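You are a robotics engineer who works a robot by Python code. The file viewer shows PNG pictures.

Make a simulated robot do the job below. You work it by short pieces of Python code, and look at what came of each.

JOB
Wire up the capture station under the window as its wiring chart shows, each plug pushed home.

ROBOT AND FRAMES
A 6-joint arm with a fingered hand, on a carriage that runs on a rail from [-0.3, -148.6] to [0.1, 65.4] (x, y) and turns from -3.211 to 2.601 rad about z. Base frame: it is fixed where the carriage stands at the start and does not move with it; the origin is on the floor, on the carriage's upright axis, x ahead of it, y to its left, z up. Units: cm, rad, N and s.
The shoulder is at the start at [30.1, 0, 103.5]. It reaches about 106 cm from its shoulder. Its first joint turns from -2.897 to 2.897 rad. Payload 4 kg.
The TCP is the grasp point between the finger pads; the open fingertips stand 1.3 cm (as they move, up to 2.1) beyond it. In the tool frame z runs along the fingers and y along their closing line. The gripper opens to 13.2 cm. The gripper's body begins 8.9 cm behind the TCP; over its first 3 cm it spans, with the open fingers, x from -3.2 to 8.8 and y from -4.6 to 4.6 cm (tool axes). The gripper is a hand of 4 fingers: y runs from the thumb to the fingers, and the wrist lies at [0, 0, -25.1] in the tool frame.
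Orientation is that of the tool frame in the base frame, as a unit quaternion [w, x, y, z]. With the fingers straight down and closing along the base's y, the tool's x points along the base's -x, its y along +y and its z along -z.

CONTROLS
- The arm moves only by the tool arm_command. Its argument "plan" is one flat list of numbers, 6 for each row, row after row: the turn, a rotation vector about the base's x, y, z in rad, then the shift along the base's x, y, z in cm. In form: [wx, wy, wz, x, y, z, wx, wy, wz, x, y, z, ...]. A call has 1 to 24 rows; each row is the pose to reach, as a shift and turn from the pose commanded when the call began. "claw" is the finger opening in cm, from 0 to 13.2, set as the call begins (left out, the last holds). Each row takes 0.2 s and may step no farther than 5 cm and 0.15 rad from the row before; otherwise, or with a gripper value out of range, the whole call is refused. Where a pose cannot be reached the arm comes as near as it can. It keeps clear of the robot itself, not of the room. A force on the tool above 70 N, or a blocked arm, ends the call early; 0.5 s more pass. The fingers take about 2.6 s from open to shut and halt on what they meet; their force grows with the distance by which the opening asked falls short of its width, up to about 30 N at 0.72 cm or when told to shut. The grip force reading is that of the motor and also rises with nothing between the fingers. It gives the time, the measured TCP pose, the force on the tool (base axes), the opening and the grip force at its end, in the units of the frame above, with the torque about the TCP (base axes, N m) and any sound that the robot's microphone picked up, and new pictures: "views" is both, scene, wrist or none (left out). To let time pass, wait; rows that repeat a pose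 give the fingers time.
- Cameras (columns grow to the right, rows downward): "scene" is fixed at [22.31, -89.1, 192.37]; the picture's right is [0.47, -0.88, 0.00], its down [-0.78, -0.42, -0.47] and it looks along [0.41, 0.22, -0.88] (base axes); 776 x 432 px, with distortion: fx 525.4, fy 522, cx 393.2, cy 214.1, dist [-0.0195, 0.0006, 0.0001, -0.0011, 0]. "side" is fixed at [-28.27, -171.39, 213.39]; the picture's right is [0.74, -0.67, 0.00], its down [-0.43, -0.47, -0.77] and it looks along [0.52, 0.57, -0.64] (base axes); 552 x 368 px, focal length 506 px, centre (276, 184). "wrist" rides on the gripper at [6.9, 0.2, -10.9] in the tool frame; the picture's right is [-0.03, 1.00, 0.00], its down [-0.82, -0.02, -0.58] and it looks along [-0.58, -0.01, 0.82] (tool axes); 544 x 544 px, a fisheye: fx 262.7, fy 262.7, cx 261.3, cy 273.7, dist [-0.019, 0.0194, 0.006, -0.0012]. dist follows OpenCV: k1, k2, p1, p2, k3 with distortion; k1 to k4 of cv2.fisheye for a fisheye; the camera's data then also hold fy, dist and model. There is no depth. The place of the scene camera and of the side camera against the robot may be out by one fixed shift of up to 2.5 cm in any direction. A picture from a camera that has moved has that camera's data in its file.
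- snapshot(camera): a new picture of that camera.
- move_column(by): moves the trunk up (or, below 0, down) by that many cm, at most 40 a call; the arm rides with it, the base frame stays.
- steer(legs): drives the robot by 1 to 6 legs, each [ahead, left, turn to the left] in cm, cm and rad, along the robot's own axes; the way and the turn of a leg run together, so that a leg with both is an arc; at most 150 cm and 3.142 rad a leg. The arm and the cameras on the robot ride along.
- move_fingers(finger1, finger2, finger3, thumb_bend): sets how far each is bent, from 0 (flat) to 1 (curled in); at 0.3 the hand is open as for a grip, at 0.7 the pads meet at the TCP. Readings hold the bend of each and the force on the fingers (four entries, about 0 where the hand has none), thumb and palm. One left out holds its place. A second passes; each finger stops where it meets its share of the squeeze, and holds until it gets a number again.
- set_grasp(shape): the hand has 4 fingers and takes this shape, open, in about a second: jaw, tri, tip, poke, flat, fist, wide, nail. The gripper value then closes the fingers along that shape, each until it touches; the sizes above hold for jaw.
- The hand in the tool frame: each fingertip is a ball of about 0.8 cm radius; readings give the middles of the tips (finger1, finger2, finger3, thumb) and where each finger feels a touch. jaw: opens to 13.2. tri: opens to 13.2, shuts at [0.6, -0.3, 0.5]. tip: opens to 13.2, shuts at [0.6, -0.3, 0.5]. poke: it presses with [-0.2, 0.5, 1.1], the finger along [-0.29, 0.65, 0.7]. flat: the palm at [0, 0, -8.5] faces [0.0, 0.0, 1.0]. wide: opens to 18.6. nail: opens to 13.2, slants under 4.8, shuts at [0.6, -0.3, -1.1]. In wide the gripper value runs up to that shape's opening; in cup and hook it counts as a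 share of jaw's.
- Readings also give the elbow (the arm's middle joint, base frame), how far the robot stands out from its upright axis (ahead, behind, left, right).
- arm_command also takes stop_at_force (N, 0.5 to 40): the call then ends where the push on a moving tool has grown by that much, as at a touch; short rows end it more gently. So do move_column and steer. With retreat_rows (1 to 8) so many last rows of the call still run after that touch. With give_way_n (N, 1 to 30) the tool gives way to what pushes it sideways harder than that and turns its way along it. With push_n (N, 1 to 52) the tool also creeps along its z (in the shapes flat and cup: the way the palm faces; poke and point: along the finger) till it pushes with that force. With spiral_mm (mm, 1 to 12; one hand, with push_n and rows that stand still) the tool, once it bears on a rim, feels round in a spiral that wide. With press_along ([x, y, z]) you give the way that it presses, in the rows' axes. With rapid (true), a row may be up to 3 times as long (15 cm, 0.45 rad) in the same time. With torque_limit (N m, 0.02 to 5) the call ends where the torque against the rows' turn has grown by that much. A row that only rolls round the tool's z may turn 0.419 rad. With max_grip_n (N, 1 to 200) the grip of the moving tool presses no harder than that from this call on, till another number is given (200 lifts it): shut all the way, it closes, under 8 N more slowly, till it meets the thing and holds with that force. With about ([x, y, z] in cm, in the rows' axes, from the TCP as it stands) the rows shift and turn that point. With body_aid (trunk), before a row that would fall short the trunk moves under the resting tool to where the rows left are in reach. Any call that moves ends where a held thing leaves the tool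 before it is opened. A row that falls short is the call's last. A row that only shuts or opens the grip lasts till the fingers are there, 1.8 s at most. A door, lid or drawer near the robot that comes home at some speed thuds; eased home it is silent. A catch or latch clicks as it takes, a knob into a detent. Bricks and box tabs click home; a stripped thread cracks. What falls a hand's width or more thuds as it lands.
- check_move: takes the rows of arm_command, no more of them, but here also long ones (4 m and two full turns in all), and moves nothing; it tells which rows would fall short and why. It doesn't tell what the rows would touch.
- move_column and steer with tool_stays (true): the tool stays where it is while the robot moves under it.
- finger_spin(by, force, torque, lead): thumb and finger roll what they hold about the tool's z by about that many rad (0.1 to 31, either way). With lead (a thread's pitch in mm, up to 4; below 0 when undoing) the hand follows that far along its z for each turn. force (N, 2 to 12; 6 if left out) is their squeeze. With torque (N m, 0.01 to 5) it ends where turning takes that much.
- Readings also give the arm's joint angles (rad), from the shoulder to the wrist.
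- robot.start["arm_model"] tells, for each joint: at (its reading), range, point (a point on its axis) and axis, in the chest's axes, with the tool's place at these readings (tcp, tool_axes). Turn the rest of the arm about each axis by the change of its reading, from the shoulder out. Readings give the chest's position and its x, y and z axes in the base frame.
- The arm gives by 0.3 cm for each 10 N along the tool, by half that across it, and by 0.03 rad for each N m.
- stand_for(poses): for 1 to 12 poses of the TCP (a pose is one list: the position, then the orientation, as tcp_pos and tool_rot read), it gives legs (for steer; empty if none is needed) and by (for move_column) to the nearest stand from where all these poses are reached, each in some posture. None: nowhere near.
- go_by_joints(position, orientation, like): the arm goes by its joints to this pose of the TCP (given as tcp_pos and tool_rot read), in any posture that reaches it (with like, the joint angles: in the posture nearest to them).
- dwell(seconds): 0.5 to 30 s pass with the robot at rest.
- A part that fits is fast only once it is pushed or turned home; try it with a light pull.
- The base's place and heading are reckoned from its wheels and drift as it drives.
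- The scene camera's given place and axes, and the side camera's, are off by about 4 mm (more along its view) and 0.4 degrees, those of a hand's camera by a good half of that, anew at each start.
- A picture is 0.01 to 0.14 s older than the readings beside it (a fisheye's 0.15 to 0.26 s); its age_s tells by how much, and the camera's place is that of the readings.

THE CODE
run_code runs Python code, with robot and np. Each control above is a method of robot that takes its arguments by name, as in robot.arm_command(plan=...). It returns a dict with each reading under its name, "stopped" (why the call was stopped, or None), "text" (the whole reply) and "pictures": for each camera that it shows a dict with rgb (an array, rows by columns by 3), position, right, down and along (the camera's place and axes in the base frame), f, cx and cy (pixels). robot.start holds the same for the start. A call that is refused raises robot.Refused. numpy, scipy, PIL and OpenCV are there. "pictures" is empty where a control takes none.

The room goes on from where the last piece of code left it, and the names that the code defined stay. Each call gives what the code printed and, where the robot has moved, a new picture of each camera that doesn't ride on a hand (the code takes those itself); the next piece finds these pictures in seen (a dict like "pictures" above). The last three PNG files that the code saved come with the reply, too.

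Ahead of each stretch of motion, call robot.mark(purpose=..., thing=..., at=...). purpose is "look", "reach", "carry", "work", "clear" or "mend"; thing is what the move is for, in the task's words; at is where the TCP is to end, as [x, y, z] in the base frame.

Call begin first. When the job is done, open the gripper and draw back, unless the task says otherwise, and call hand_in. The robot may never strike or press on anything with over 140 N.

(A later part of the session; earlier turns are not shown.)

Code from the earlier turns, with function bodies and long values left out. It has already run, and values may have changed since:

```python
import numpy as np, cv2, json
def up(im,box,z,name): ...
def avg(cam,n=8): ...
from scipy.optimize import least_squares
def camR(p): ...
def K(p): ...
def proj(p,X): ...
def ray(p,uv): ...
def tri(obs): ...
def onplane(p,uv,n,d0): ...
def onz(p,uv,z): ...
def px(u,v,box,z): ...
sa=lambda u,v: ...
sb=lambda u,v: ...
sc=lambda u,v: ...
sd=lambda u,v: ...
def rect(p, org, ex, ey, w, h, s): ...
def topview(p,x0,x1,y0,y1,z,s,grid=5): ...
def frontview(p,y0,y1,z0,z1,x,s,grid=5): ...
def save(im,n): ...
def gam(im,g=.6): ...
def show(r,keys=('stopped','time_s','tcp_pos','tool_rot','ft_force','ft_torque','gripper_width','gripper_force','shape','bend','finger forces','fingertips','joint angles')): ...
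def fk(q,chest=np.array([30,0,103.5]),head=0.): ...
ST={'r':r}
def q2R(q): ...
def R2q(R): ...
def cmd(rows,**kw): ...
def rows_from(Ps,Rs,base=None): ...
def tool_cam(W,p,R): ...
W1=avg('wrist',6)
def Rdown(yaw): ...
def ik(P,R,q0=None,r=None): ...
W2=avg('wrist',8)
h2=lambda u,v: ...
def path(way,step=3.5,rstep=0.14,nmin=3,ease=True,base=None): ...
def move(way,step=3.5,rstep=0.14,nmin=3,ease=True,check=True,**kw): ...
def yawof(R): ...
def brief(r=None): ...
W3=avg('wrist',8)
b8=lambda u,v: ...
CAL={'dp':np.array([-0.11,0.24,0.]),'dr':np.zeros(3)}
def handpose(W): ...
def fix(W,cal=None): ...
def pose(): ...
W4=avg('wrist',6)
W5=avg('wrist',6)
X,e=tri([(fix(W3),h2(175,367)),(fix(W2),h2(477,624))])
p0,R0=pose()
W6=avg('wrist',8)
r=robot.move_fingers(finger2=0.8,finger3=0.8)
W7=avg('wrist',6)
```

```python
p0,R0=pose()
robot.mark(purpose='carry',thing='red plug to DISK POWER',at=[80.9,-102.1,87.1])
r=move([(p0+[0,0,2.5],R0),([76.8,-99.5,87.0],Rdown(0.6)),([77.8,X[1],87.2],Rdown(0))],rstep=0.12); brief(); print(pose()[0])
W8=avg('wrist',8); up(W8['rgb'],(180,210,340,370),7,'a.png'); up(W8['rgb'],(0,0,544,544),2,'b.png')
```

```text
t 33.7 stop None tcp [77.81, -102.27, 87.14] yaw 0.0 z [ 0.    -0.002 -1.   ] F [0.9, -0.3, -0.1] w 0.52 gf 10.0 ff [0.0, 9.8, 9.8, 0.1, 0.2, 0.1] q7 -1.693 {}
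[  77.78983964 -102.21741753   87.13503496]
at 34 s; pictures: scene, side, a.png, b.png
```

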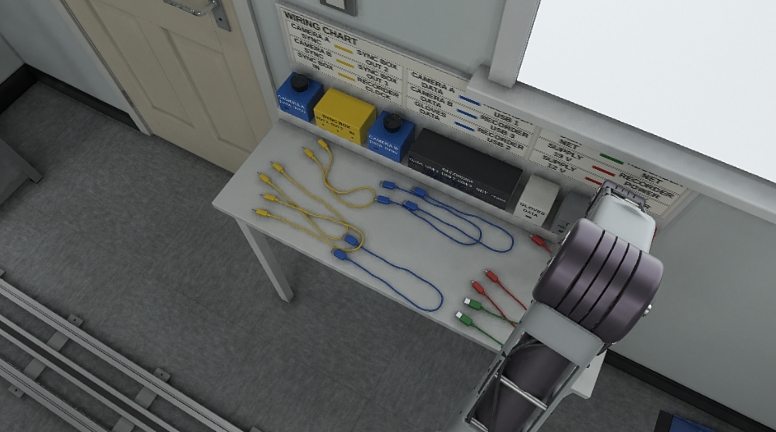

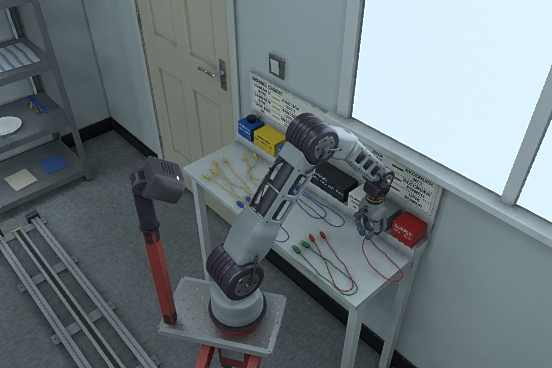

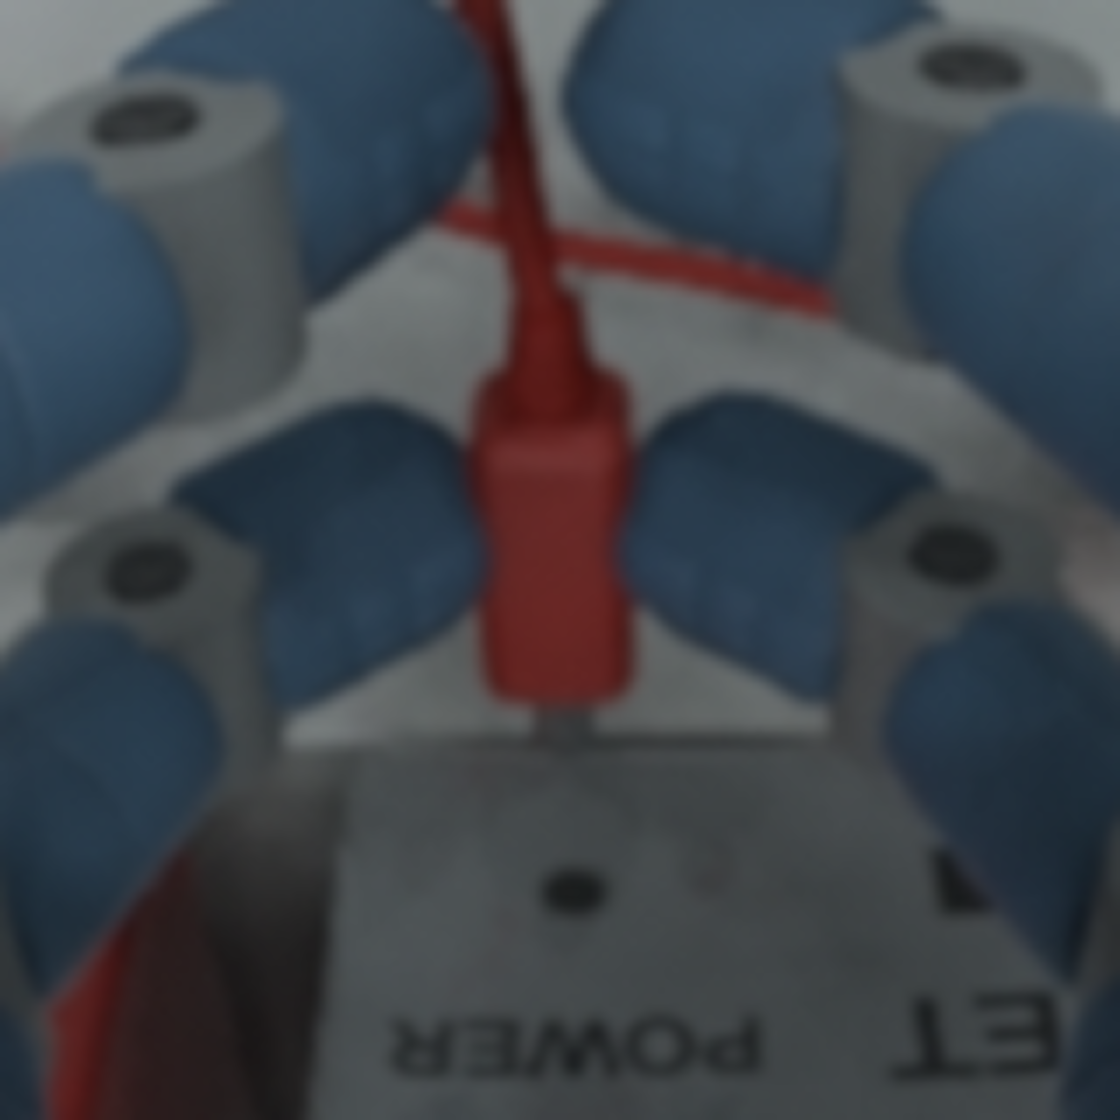

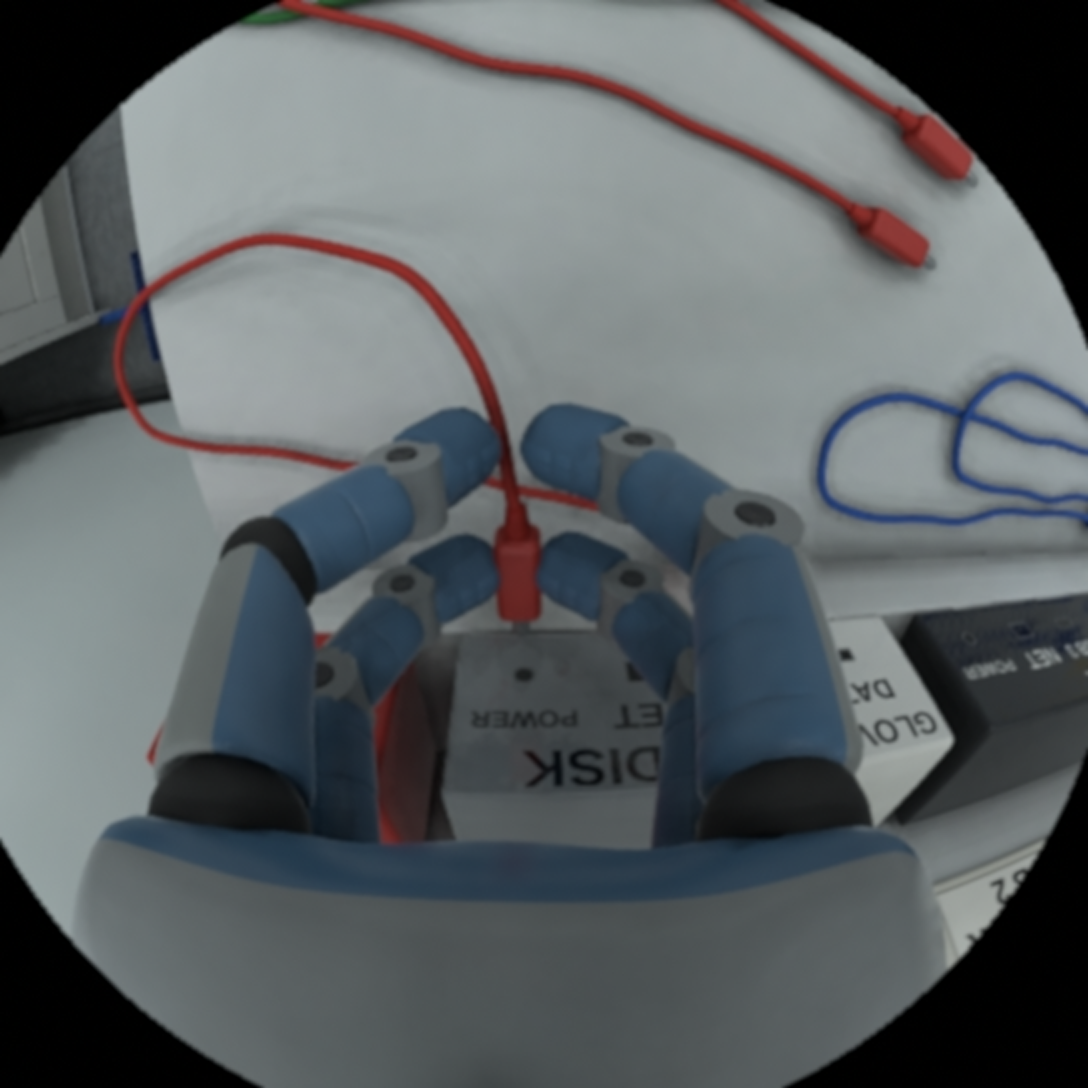

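```python
def blob(W,uv,rad,kind='dark'):
    im=W['rgb'].astype(float); u,v=uv
    for it in range(4):
        U,V=np.meshgrid(np.arange(int(u-rad-2),int(u+rad+3)),np.arange(int(v-rad-2),int(v+rad+3)))
        ok=(U>=0)&(V>=0)&(U<im.shape[1])&(V<im.shape[0]); U=np.clip(U,0,im.shape[1]-1);V=np.clip(V,0,im.shape[0]-1)
        c=im[V,U]; rr=np.hypot(U-u,V-v); m=(rr<rad)&ok
        if kind=='dark':
            g=c.sum(2); ring=(rr>rad-1.5)&(rr<rad+1); A=np.c_[np.ones(ring.sum()),U[ring],V[ring]]; k=np.linalg.lstsq(A,g[ring],rcond=None)[0]
            w=1-g/(k[0]+k[1]*U+k[2]*V); w=np.clip(w/w[m].max()-.25,0,.5)
        else:
            w=colw(c,kind); w=np.clip(w/w[m].max()-.3,0,.4)
        w=w*m; u,v=(w*U).sum()/w.sum(),(w*V).sum()/w.sum()
    return (u,v)
def colw(c,kind):
    r_,g_,b_=c[...,0],c[...,1],c[...,2]; s_=r_+g_+b_+10
    return {'red':(r_-np.maximum(g_,b_))/s_,'green':(g_-np.maximum(r_,b_))/s_,'blue':(b_-np.maximum(r_,g_)*1.0)/s_,'yellow':(np.minimum(r_,g_)-b_)/s_}[kind]
OBS={'dpow':[(W2,blob(W2,h2(477,624),6)),(W3,blob(W3,h2(175,367),11)),(W6,blob(W6,h2(51,436),13)),(W8,blob(W8,h2(524,675),9))],
'glov':[(W2,blob(W2,h2(669,619),9)),(W3,blob(W3,h2(368,712),10))],
'Ga':[(W1,blob(W1,h2(467,564),9,'green')),(W2,blob(W2,h2(725,229),16,'green')),(W3,blob(W3,h2(911,532),17,'green')),(W6,blob(W6,h2(981,580),20,'green'))],
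'Gb':[(W1,blob(W1,h2(499,579),9,'green')),(W2,blob(W2,h2(731,161),16,'green')),(W3,blob(W3,h2(971,522),16,'green')),(W6,blob(W6,h2(1043,562),19,'green'))],
'R2b':[(W1,blob(W1,h2(431,552),9,'red')),(W2,blob(W2,h2(736,300),14,'red')),(W6,blob(W6,h2(897,621),21,'red')),(W8,blob(W8,h2(938,147),22,'red'))],
'R2a':[(W2,blob(W2,h2(703,362),14,'red')),(W8,blob(W8,h2(894,238),21,'red'))]}
WT={'dpow':1,'glov':1,'Ga':.4,'Gb':.4,'R2b':.4,'R2a':.4}
def ba(OBS,WT,extra=None):
    ks=list(OBS); X0=np.array([tri([(fix(W),uv) for W,uv in OBS[k]])[0] for k in ks])
    def f(x):
        cal={'dp':x[:3],'dr':x[3:6]}; res=[x[:3]/.25,x[3:6]/.004]
        for i,k in enumerate(ks):
            for W,uv in OBS[k]: res.append((proj(fix(W,cal),x[6+3*i:9+3*i])[0]-uv)*WT.get(k,1)/.4)
        # fingertip symmetry: mid-plane of the hand passes these pixels
        c=tool_cam(fix(W3,cal),*handpose(W3))
        res.append([onplane(c,h2(512.5,447),[0,0,1],.3)[0][1]/.03,onplane(c,h2(518.3,573),[0,0,1],.3)[0][1]/.03])
        if extra: res.append(extra({k:x[6+3*i:9+3*i] for i,k in enumerate(ks)},cal))
        return np.concatenate(res)
    s_=least_squares(f,np.r_[CAL['dp'],CAL['dr'],X0.ravel()],x_scale=np.r_[[.1]*3,[.003]*3,[.1]*X0.size])
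    C=np.linalg.inv(s_.jac.T@s_.jac); sd_=np.sqrt(np.diag(C))
    print('dp',s_.x[:3].round(3),sd_[:3].round(3),'dr',s_.x[3:6].round(4),sd_[3:6].round(4),'rms',np.sqrt(np.mean(s_.fun**2)).round(2))
    cal={'dp':s_.x[:3],'dr':s_.x[3:6]}
    for i,k in enumerate(ks): print(k,s_.x[6+3*i:9+3*i].round(2),sd_[6+3*i:9+3*i].round(2),[tuple((proj(fix(W,cal),s_.x[6+3*i:9+3*i])[0]-uv).round(1).tolist()) for W,uv in OBS[k]])
    return cal,{k:s_.x[6+3*i:9+3*i] for i,k in enumerate(ks)}
cal,PT=ba(OBS,WT)
```

```text
dp [0.034 0.213 0.016] [0.038 0.036 0.246] dr [-0.0031 -0.0017  0.0022] [0.002  0.0015 0.0029] rms 0.53
dpow [  84.68 -102.15   86.1 ] [0.07 0.04 0.25] [(-0.1, 0.5), (-0.0, -0.2), (-0.0, 0.1), (0.2, -0.3)]
glov [ 84.71 -89.95  86.11] [0.08 0.1  0.26] [(0.1, 0.3), (0.1, -0.1)]
Ga [ 61.72 -88.03  80.93] [0.11 0.11 0.28] [(0.2, -0.6), (-0.5, -0.3), (1.2, 0.5), (-1.1, 0.2)]
Gb [ 57.67 -87.67  80.89] [0.12 0.11 0.28] [(0.3, -0.7), (-0.3, -0.1), (0.9, 0.6), (-0.8, 0.0)]
R2b [ 65.66 -86.99  80.86] [0.08 0.13 0.28] [(0.3, -0.5), (-0.5, -0.2), (-0.5, 0.5), (0.2, -0.5)]
R2a [ 69.61 -88.57  80.75] [0.08 0.19 0.38] [(-0.1, -0.2), (0.1, 0.1)]
at 34 s; pictures: none, as the robot has not moved
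```

```python
CAL.update(cal)
DIM={'red':dict(L=2.6,W=1.2,H=1.2,pin=1.0),'yellow':dict(L=2.6,W=1.2,H=1.2,pin=1.3),'green':dict(L=2.6,W=1.5,H=1.3,pin=1.1),'blue':dict(L=2.6,W=1.65,H=1.0,pin=1.2)}
def cross(prof,xs,lvl,rising):
    s_=(prof-lvl)*(1 if rising else -1); i=np.where((s_[:-1]<0)&(s_[1:]>=0))[0]
    if len(i)==0: return np.nan
    i=i[-1] if rising else i[0]
    return xs[i]+(xs[i+1]-xs[i])*(-s_[i])/(s_[i+1]-s_[i])
def mplug(Wc,kind,c0,yaw0,ztop,held=False,out=None,its=3):
    """Wc: calibrated camera. returns centre of the top face, yaw, widths"""
    D=DIM[kind]; c=np.array([c0[0],c0[1],ztop]); yw=yaw0; s=60
    A=2.8-(np.arange(int(5.6*s))+.5)/s; B=1.8-(np.arange(int(3.6*s))+.5)/s
    for it in range(its):
        d=np.array([np.cos(yw),np.sin(yw),0]); n=np.array([-d[1],d[0],0])
        im=rect(Wc,c+2.8*d+1.8*n,-n,-d,3.6,5.6,s); f=im.astype(float)
        w={'red':f[...,0]-f[...,1],'green':f[...,1]-f[...,0],'blue':f[...,2]-f[...,1],'yellow':f[...,0]-f[...,2]}[kind]
        res=[]
        for lo,hi in ([(0.65,1.05),(-1.45,-1.2)] if held else [(0.5,1.0),(-1.15,-0.65)]):
            pr=w[(A>lo)&(A<hi)].mean(0); top=pr[np.abs(B)<.3].mean(); e=[]
            for sg in(1,-1):
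                m=(B*sg>0)&(B*sg<D['W']/2+.55); xs=np.abs(B[m]); o=np.argsort(xs); xs=xs[o]; p=pr[m][o]
                bg=p[xs>D['W']/2+.15].min(); e.append(sg*cross(p,xs,(top+bg)/2,False))
            res.append(((lo+hi)/2,(e[0]+e[1])/2,e[0]-e[1]))
        pr=w[:,np.abs(B)<.35].mean(1)[::-1]; Aa=A[::-1]; m=Aa>0.3; top=pr[(Aa>.3)&(Aa<.8)].mean(); bg=pr[(Aa>1.5)&(Aa<2.2)].min()
        af=cross(pr[m],Aa[m],(top+bg)/2,False)
        sl=(res[0][1]-res[1][1])/(res[0][0]-res[1][0]); b0=res[0][1]-sl*res[0][0]
        if not np.isfinite([sl,af]).all(): print('fit failed',res,af); break
        c=c+b0*n+(af-D['L']/2)*d; yw+=np.arctan(sl)
    d=np.array([np.cos(yw),np.sin(yw),0]); n=np.array([-d[1],d[0],0])
    im=gam(rect(Wc,c+3.6*d+2.4*n,-n,-d,4.8,7.2,80),.7).copy()
    P2=lambda a,b:(int((2.4-b)*80),int((3.6-a)*80))
    for sa_ in(1,-1):
        for sb_ in(1,-1):
            cv2.line(im,P2(sa_*D['L']/2,sb_*D['W']/2),P2(sa_*D['L']/2,sb_*(D['W']/2+.3)),(0,255,255),1); cv2.line(im,P2(sa_*D['L']/2,sb_*D['W']/2),P2(sa_*(D['L']/2+.3),sb_*D['W']/2),(0,255,255),1)
    cv2.line(im,P2(3.6,0),P2(2.6,0),(255,255,0),1)
    if out is not None: out.append(im)
    return c,yw,(round(res[0][2],2),round(res[1][2],2))
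out=[]
for W in(W3,W4,W7):
    for z in(81.2,81.45):
        c,yw,ws=mplug(fix(W),'red',[78.8,-93.2],np.radians(76),z,held=W is W7,out=out if z>81.3 else None); print(z,c.round(2),np.degrees(yw).round(1),ws)
p7,R7=handpose(W7); p8,R8=handpose(W8)
c,yw,ws=mplug(fix(W8),'red',p8+[2.2,0,0],0,81.45+p8[2]-p7[2],held=True,out=out); print(c.round(2),np.degrees(yw).round(1),ws,p7,p8)
save(np.hstack(out),'a.png')
```

```text
81.2 [ 78.79 -93.19  81.2 ] 76.4 (np.float64(1.19), np.float64(1.24))
81.45 [ 78.75 -93.36  81.45] 76.4 (np.float64(1.17), np.float64(1.22))
81.2 [ 78.79 -93.04  81.2 ] 75.9 (np.float64(1.18), np.float64(1.23))
81.45 [ 78.72 -93.27  81.45] 75.8 (np.float64(1.16), np.float64(1.2))
81.2 [ 78.74 -92.99  81.2 ] 75.3 (np.float64(1.21), np.float64(1.24))
81.45 [ 78.67 -93.21  81.45] 75.2 (np.float64(1.18), np.float64(1.21))
[  79.73 -102.2    87.26] -0.4 (np.float64(1.17), np.float64(1.17)) [ 78.21083628 -95.10337086  81.32882125] [  77.78983964 -102.21741753   87.13503496]
at 34 s; pictures: a.png
```

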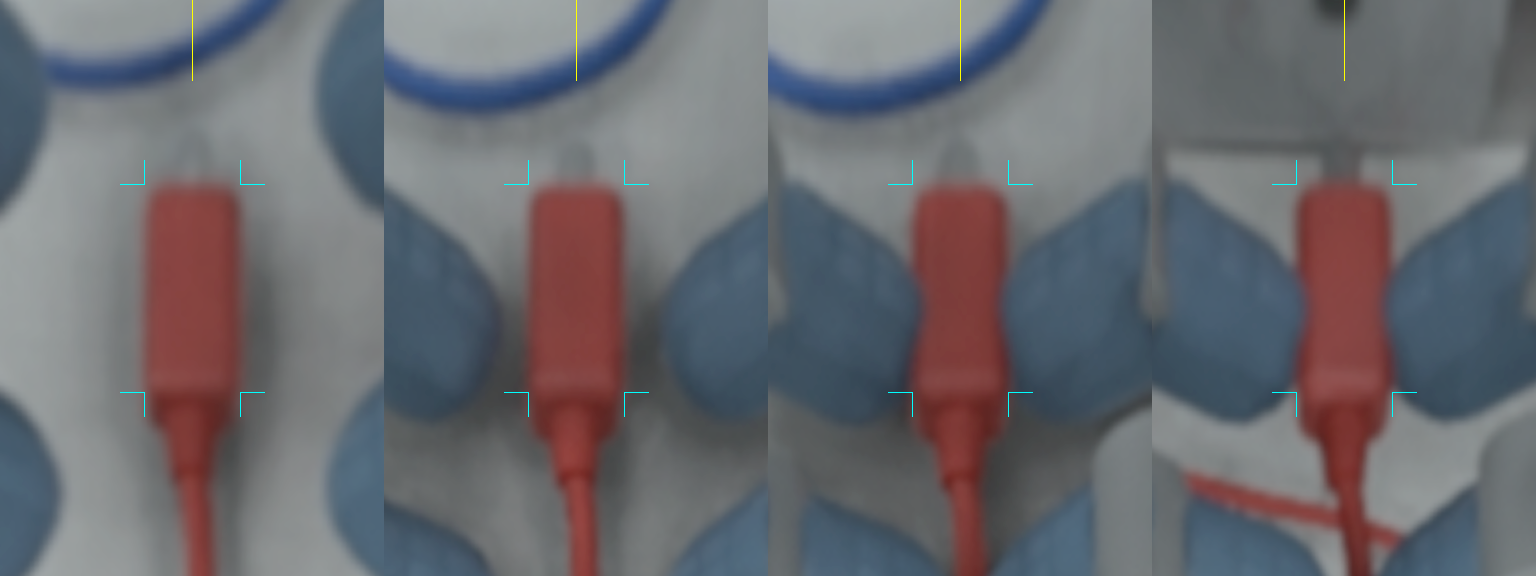

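```python
robot.mark(purpose='work',thing='red plug into DISK POWER',at=[81.45,-102.15,86.63])
r=move([([79.85,-102.155,86.63],Rdown(np.radians(0.3)))],step=0.8); brief(); print(pose()[0])
W9=avg('wrist',8); up(gam(W9['rgb']),(210,250,310,350),10,'a.png')
print(proj(fix(W9),PT['dpow']))
```

```text
t 34.7 stop None tcp [79.86, -102.02, 86.76] yaw 0.1 z [-0.002 -0.002 -1.   ] F [0.0, -1.3, -0.8] w 0.52 gf 9.5 ff [0.0, 9.7, 9.7, 0.1, 0.0, 0.0] q7 -1.688 {}
[  79.93662215 -102.08899276   86.53682555]
[[258.98667562 321.53669683]]
at 35 s; pictures: scene, side, a.png
```

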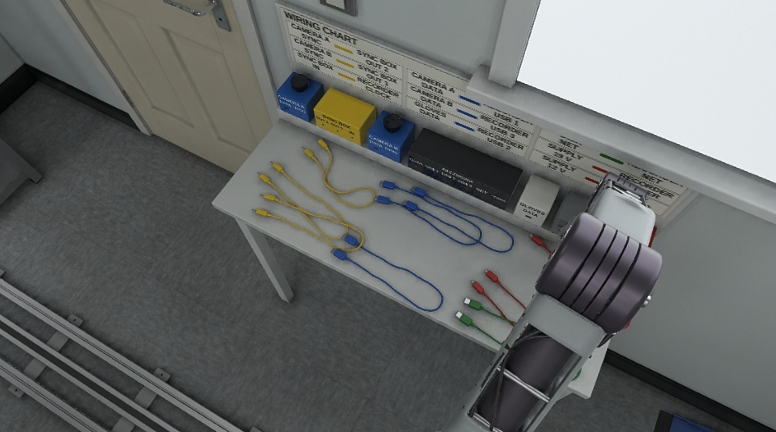

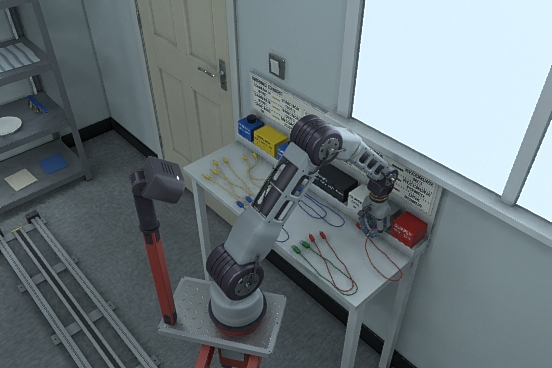

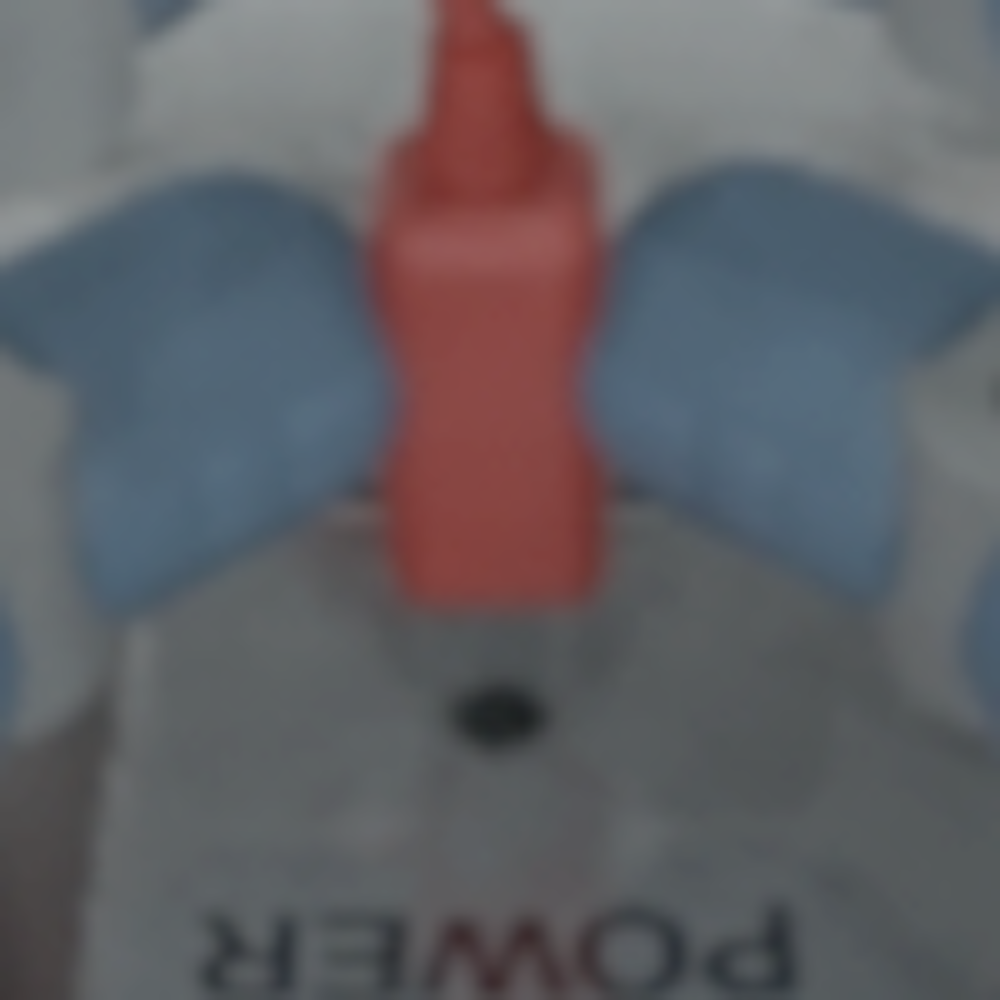

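```python
def slide(v,n,**kw):
    v=np.array(v,float); return cmd([np.r_[0,0,0,v*(i+1)/n] for i in range(n)],**kw)
r=slide([1.8,0,0.03],12,stop_at_force=5); brief(); print(pose()[0]); print(r['text'])
W10=avg('wrist',8); up(gam(W10['rgb']),(210,250,310,350),10,'a.png')
```

```text
t 36.3 stop stopped in row 5: the force on the tool changed by as much as was asked; the commanded pose now lies on the row's line, as far along as the tool got tcp [80.03, -102.16, 86.78] yaw 0.1 z [-0.002 -0.002 -1.   ] F [-2.8, 0.3, 0.3] w 0.52 gf 10.1 ff [0.1, 9.5, 9.8, 0.1, 0.0, 0.0] q7 -1.688 {}
[  80.12802777 -102.08187325   86.65752377]
time_s: 36.3
tcp_pos: [80.03, -102.16, 86.78]
tool_rot: [-0.001, -0.001, 1.0, -0.001]
ft_force: [-2.8, 0.3, 0.3]
ft_torque: [0.0, 0.01, 0.0]
gripper_width: 0.52
gripper_force: 10.1
shape: fingers
bend: [0.69, 0.68, 0.68, 0.68]
finger forces: [0.1, 9.5, 9.8, 0.1, 0.0, 0.0]
fingertips: [[1.82, 1.03, 0.53], [-1.81, 1.19, 0.51], [-1.76, -1.19, 0.58], [1.84, -1.13, 0.5]]
touch: [-, [-1.82, 0.7, 0.51], [-1.76, -0.62, 0.49], -]
joint angles: [0.712, 0.595, 0.0, 1.791, -0.003, 0.757, -1.688]
elbow: [51.64, -98.53, 136.26]
joints allow a turn about the tool's z of: [4.712, -1.222]
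trunk travel left (down, up): [-35.0, 27.8]
robot x, y, heading: [-0.6, -112.55, 0.598]
stands out: [123.8, 44.1, 173.4, 56.3]
chest position: [24.71, -95.46, 103.5]
chest axes: [[0.8279, 0.5609, 0.0001], [-0.5609, 0.8279, 0.0], [-0.0001, 0.0, 1.0]]
stopped in row 5: the force on the tool changed by as much as was asked; the commanded pose now lies on the row's line, as far along as the tool got
at 36 s; pictures: scene, side, a.png
```

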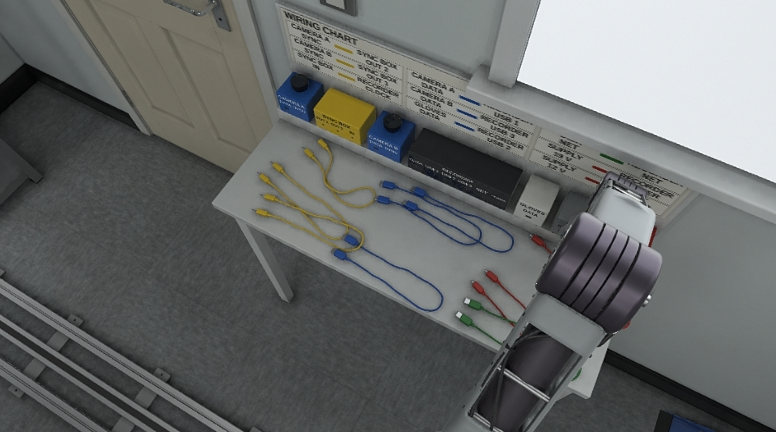

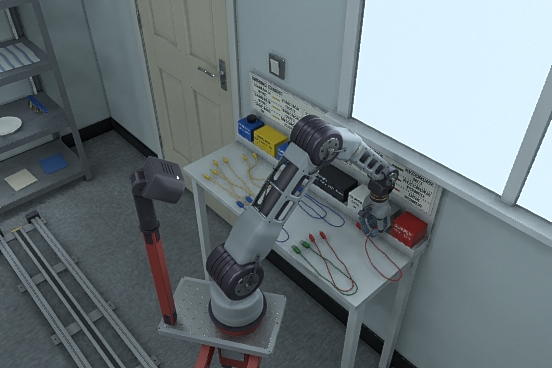

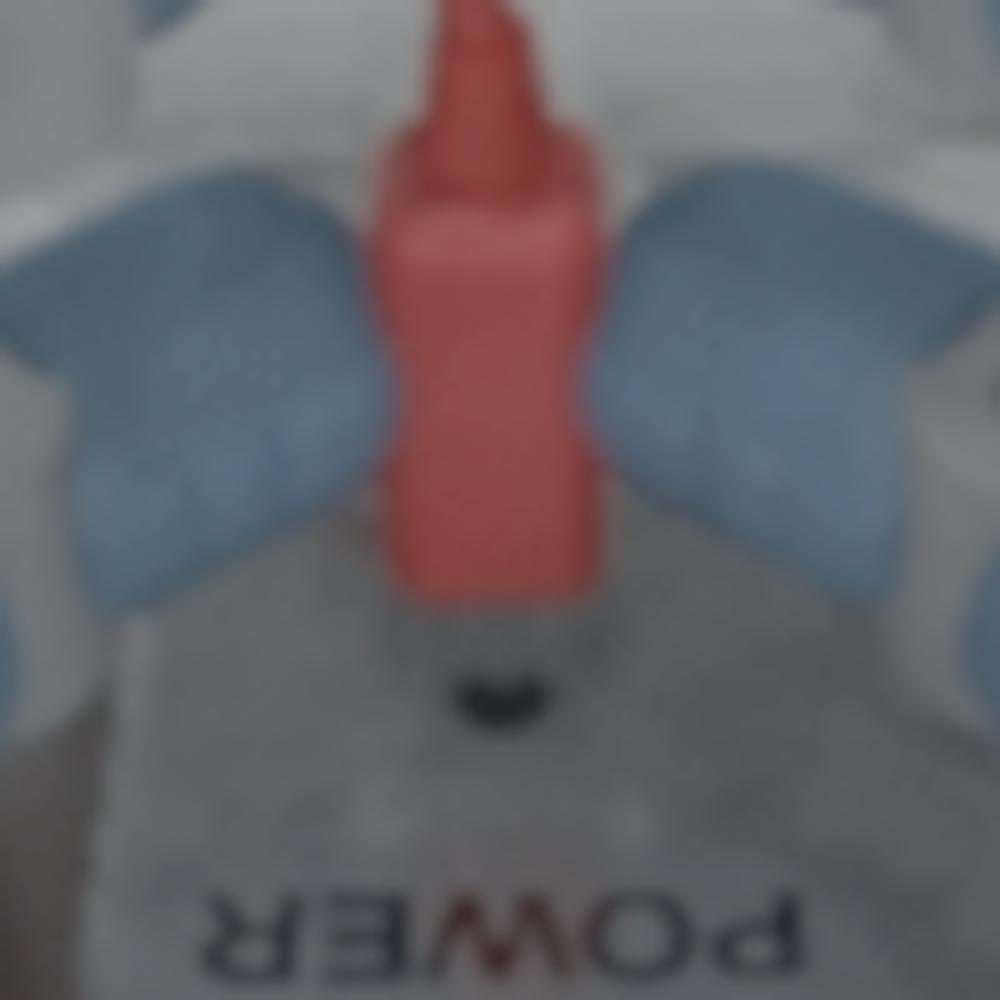

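```python
rows=[[0,0,0,-.12,0,.1],[0,0,0,-.12,0,.28]]+[[0,0,0,-.12+.14*(i+1),0,.28] for i in range(11)]
r=cmd(rows,stop_at_force=7); brief(); print(pose()[0]); print(r['text'])
W11=avg('wrist',8); up(gam(W11['rgb']),(210,250,310,350),10,'a.png')
```

```text
t 38.6 stop stopped in row 9: the force on the tool changed by as much as was asked; the commanded pose now lies on the row's line, as far along as the tool got tcp [80.53, -102.14, 86.83] yaw 0.1 z [ 0.    -0.002 -1.   ] F [-1.0, 0.5, 0.0] w 0.52 gf 9.7 ff [0.0, 9.7, 9.7, 0.1, 0.0, 0.0] q7 -1.688 {}
[  80.67378691 -102.070146     86.89161189]
time_s: 38.6
tcp_pos: [80.53, -102.14, 86.83]
tool_rot: [0.0, -0.001, 1.0, -0.001]
ft_force: [-1.0, 0.5, 0.0]
ft_torque: [0.01, 0.04, 0.01]
gripper_width: 0.52
gripper_force: 9.7
shape: fingers
bend: [0.69, 0.68, 0.68, 0.68]
finger forces: [0.0, 9.7, 9.7, 0.1, 0.0, 0.0]
fingertips: [[1.82, 1.03, 0.53], [-1.81, 1.19, 0.51], [-1.76, -1.19, 0.58], [1.84, -1.13, 0.5]]
touch: [-, [-1.77, 0.71, 0.5], [-1.75, -0.7, 0.46], -]
joint angles: [0.712, 0.599, 0.0, 1.773, -0.003, 0.771, -1.688]
elbow: [52.0, -98.74, 136.49]
joints allow a turn about the tool's z of: [4.712, -1.222]
trunk travel left (down, up): [-35.0, 27.8]
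robot x, y, heading: [-0.6, -112.55, 0.598]
stands out: [123.8, 44.1, 173.4, 56.3]
chest position: [24.71, -95.46, 103.5]
chest axes: [[0.8279, 0.5609, 0.0], [-0.5609, 0.8279, 0.0], [-0.0001, 0.0, 1.0]]
stopped in row 9: the force on the tool changed by as much as was asked; the commanded pose now lies on the row's line, as far along as the tool got
at 39 s; pictures: scene, side, a.png
```

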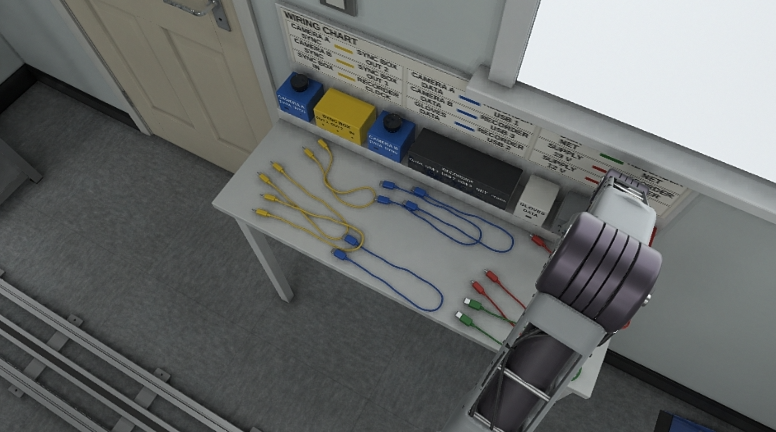

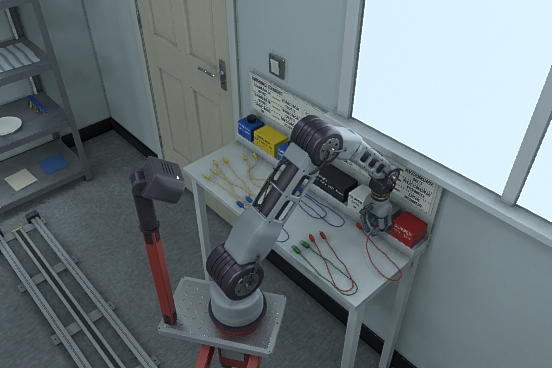

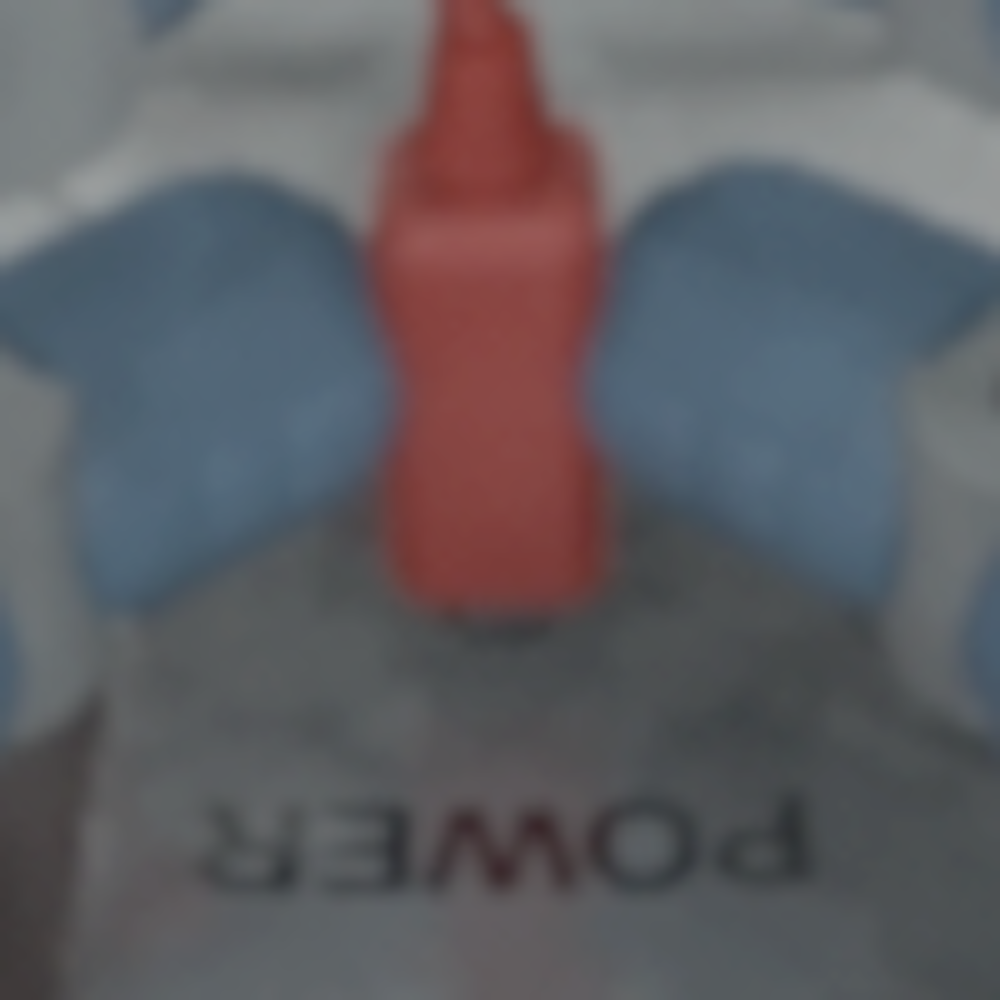

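```python
r=slide([0.9,0,0],10,stop_at_force=17); brief(); print(pose()[0]); print(r['text'])
W12=avg('wrist',8); up(gam(W12['rgb']),(210,250,310,350),10,'a.png')
```

```text
t 40.8 stop None tcp [81.19, -102.01, 86.97] yaw 0.2 z [-0.004 -0.004 -1.   ] F [-9.7, 1.1, 0.8] w 0.52 gf 9.9 ff [0.1, 10.0, 9.5, 0.1, 0.1, 0.0] q7 -1.688 {}
[  81.03871778 -102.20386673   86.97297488]
time_s: 40.8
tcp_pos: [81.19, -102.01, 86.97]
tool_rot: [-0.002, -0.002, 1.0, -0.002]
ft_force: [-9.7, 1.1, 0.8]
ft_torque: [0.02, 0.04, 0.02]
gripper_width: 0.52
gripper_force: 9.9
shape: fingers
bend: [0.69, 0.68, 0.68, 0.68]
finger forces: [0.1, 10.0, 9.5, 0.1, 0.1, 0.0]
fingertips: [[1.82, 1.03, 0.53], [-1.81, 1.19, 0.51], [-1.76, -1.19, 0.58], [1.84, -1.13, 0.5]]
touch: [-, [-1.79, 0.71, 0.45], [-1.89, -0.58, 0.43], -]
joint angles: [0.71, 0.611, 0.0, 1.749, -0.003, 0.787, -1.688]
elbow: [52.02, -98.42, 135.82]
joints allow a turn about the tool's z of: [4.712, -1.222]
trunk travel left (down, up): [-35.0, 27.8]
robot x, y, heading: [-0.6, -112.55, 0.598]
stands out: [123.8, 44.1, 173.4, 56.3]
chest position: [24.69, -95.46, 103.51]
chest axes: [[0.8278, 0.561, 0.0002], [-0.561, 0.8278, -0.0001], [-0.0003, 0.0, 1.0]]
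heard: snap
at 41 s; pictures: scene, side, a.png
```

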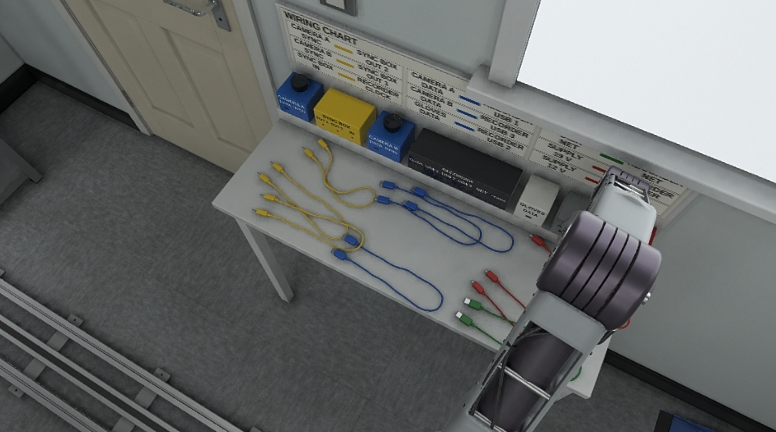

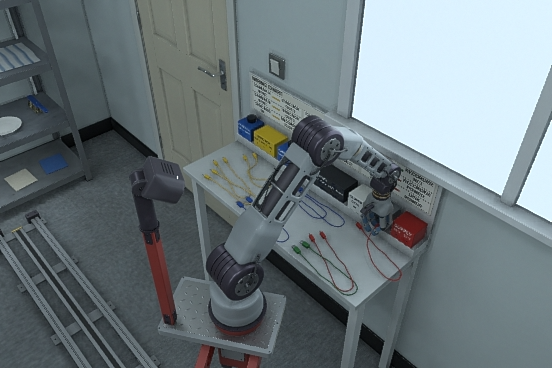

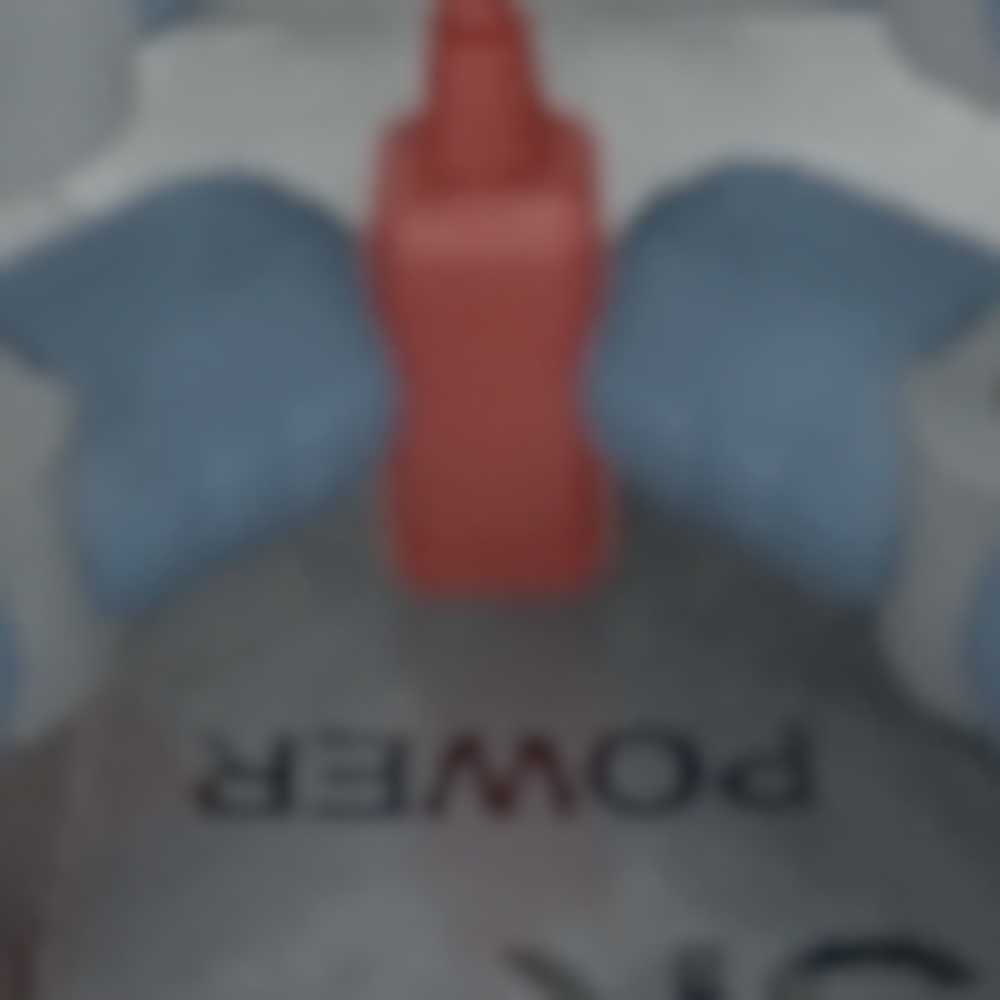

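```python
def brief(r=None):
    r=r or ST['r']; R=q2R(r['tool_rot']); pc=pose_c()[0]
    print('t',r['time_s'],'stop',(r['stopped'] or '')[:60],'tcp',r['tcp_pos'],'cam',pc.round(2).tolist(),'yaw %.1f'%np.degrees(yawof(R)),'z',R.apply([0,0,1]).round(3)[:2],'F',r.get('mean force',r['ft_force']),'w',r['gripper_width'],'ff',r['finger forces'][:4],'q7',r['joint angles'][6],'HEARD %s'%r['heard'] if r.get('heard') else '')
def pose_c():
    return handpose(robot.snapshot(camera='wrist')['pictures']['wrist'])
def pose():
    p,R=pose_c(); return (p+np.array(ST['r']['tcp_pos']))/2,R
r=cmd([[0,0,0,-.2,0,0],[0,0,0,-.38,0,0],[0,0,0,-.45,0,0],[0,0,0,-.45,0,0],[0,0,0,-.45,0,0]]); brief(); print(r.keys())
W13=avg('wrist',8); up(gam(W13['rgb']),(210,250,310,350),10,'a.png')
```

```text
t 41.9 stop  tcp [81.04, -102.08, 86.92] cam [80.95, -102.15, 86.86] yaw 0.2 z [0. 0.] F [-2.16, -0.31, 0.13] w 0.52 ff [0.0, 9.5, 9.8, 0.0] q7 -1.688 
dict_keys(['stopped', 'text', 'time_s', 'tcp_pos', 'tool_rot', 'ft_force', 'mean force', 'ft_torque', 'gripper_width', 'gripper_force', 'shape', 'bend', 'finger forces', 'fingertips', 'touch', 'joint angles', 'elbow', "joints allow a turn about the tool's z of", 'trunk travel left (down, up)', 'robot x, y, heading', 'stands out', 'chest position', 'chest axes', 'pictures'])
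at 42 s; pictures: scene, side, a.png
```

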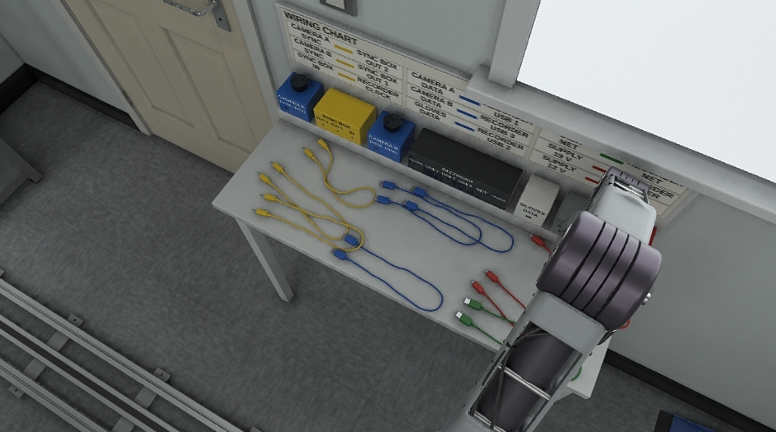

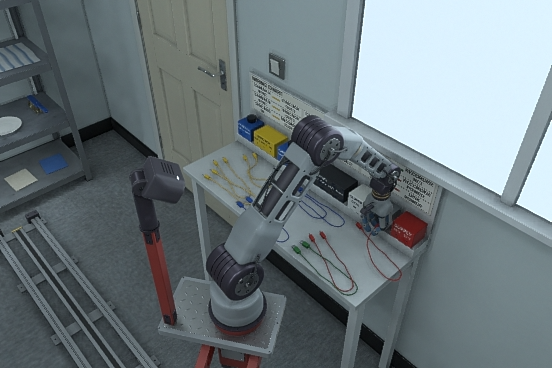

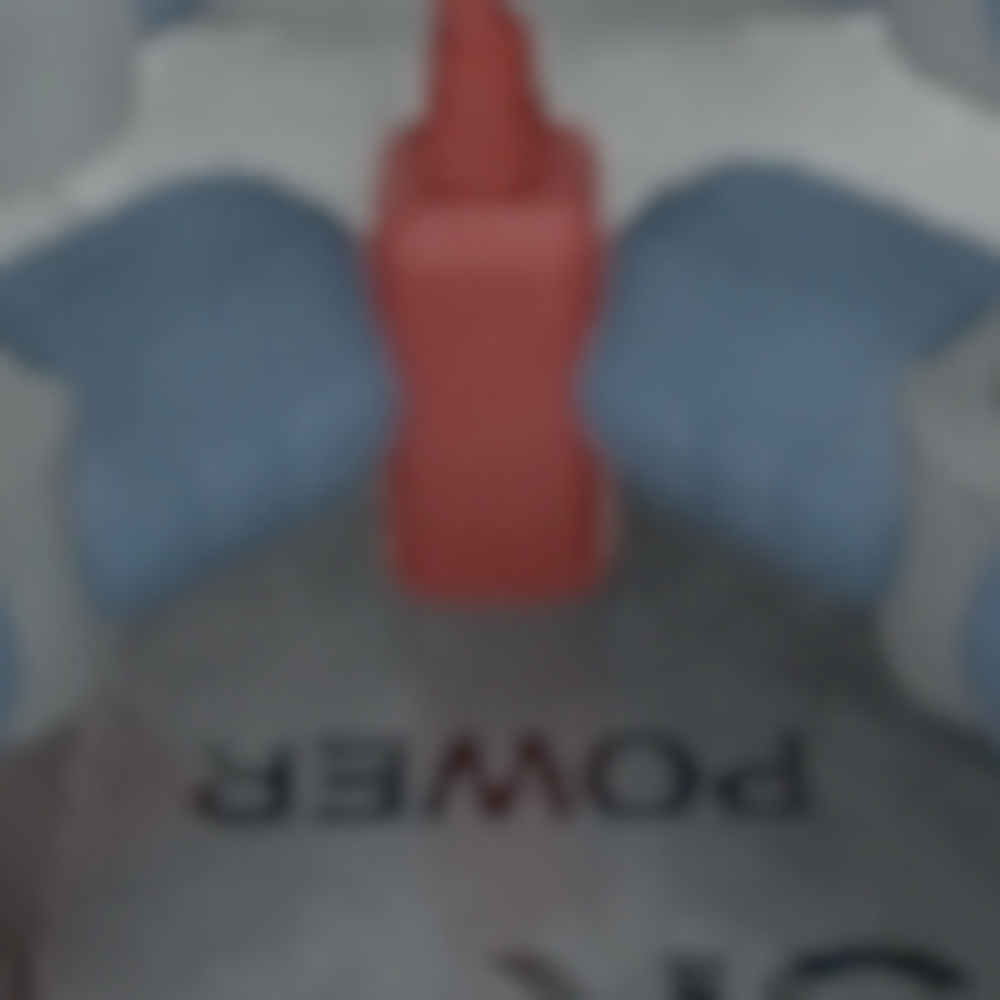

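```python
r=cmd([[0,0,0,-.15,0,0]]+[[0,0,0,-.28,0,0]]*3); brief()
W14=avg('wrist',6); up(gam(W14['rgb']),(210,250,310,350),10,'a.png')
if r['mean force'][0]>1.0:
    robot.mark(purpose='clear',thing='red plug in DISK POWER',at=[79.5,-102.1,90.5])
    r=cmd([[0,0,0,.1,0,0]]*3+[[0,0,0,0,0,.8],[0,0,0,-.5,0,2.2],[0,0,0,-1.4,0,3.4]],claw=2.0); brief()
    W15=avg('wrist',6); up(gam(W15['rgb']),(160,170,380,390),5,'b.png')
```

```text
t 42.8 stop  tcp [80.92, -102.02, 86.95] cam [80.93, -102.09, 86.98] yaw 0.2 z [0. 0.] F [4.75, -0.53, -0.77] w 0.52 ff [0.1, 9.3, 9.5, 0.0] q7 -1.688 
t 45.3 stop  tcp [79.31, -102.06, 90.36] cam [79.36, -102.02, 90.36] yaw 0.2 z [0. 0.] F [-0.3, 0.7, 0.3] w 1.99 ff [0.0, 0.0, 0.0, 0.1] q7 -1.689
at 45 s; pictures: scene, side, a.png, b.png
```

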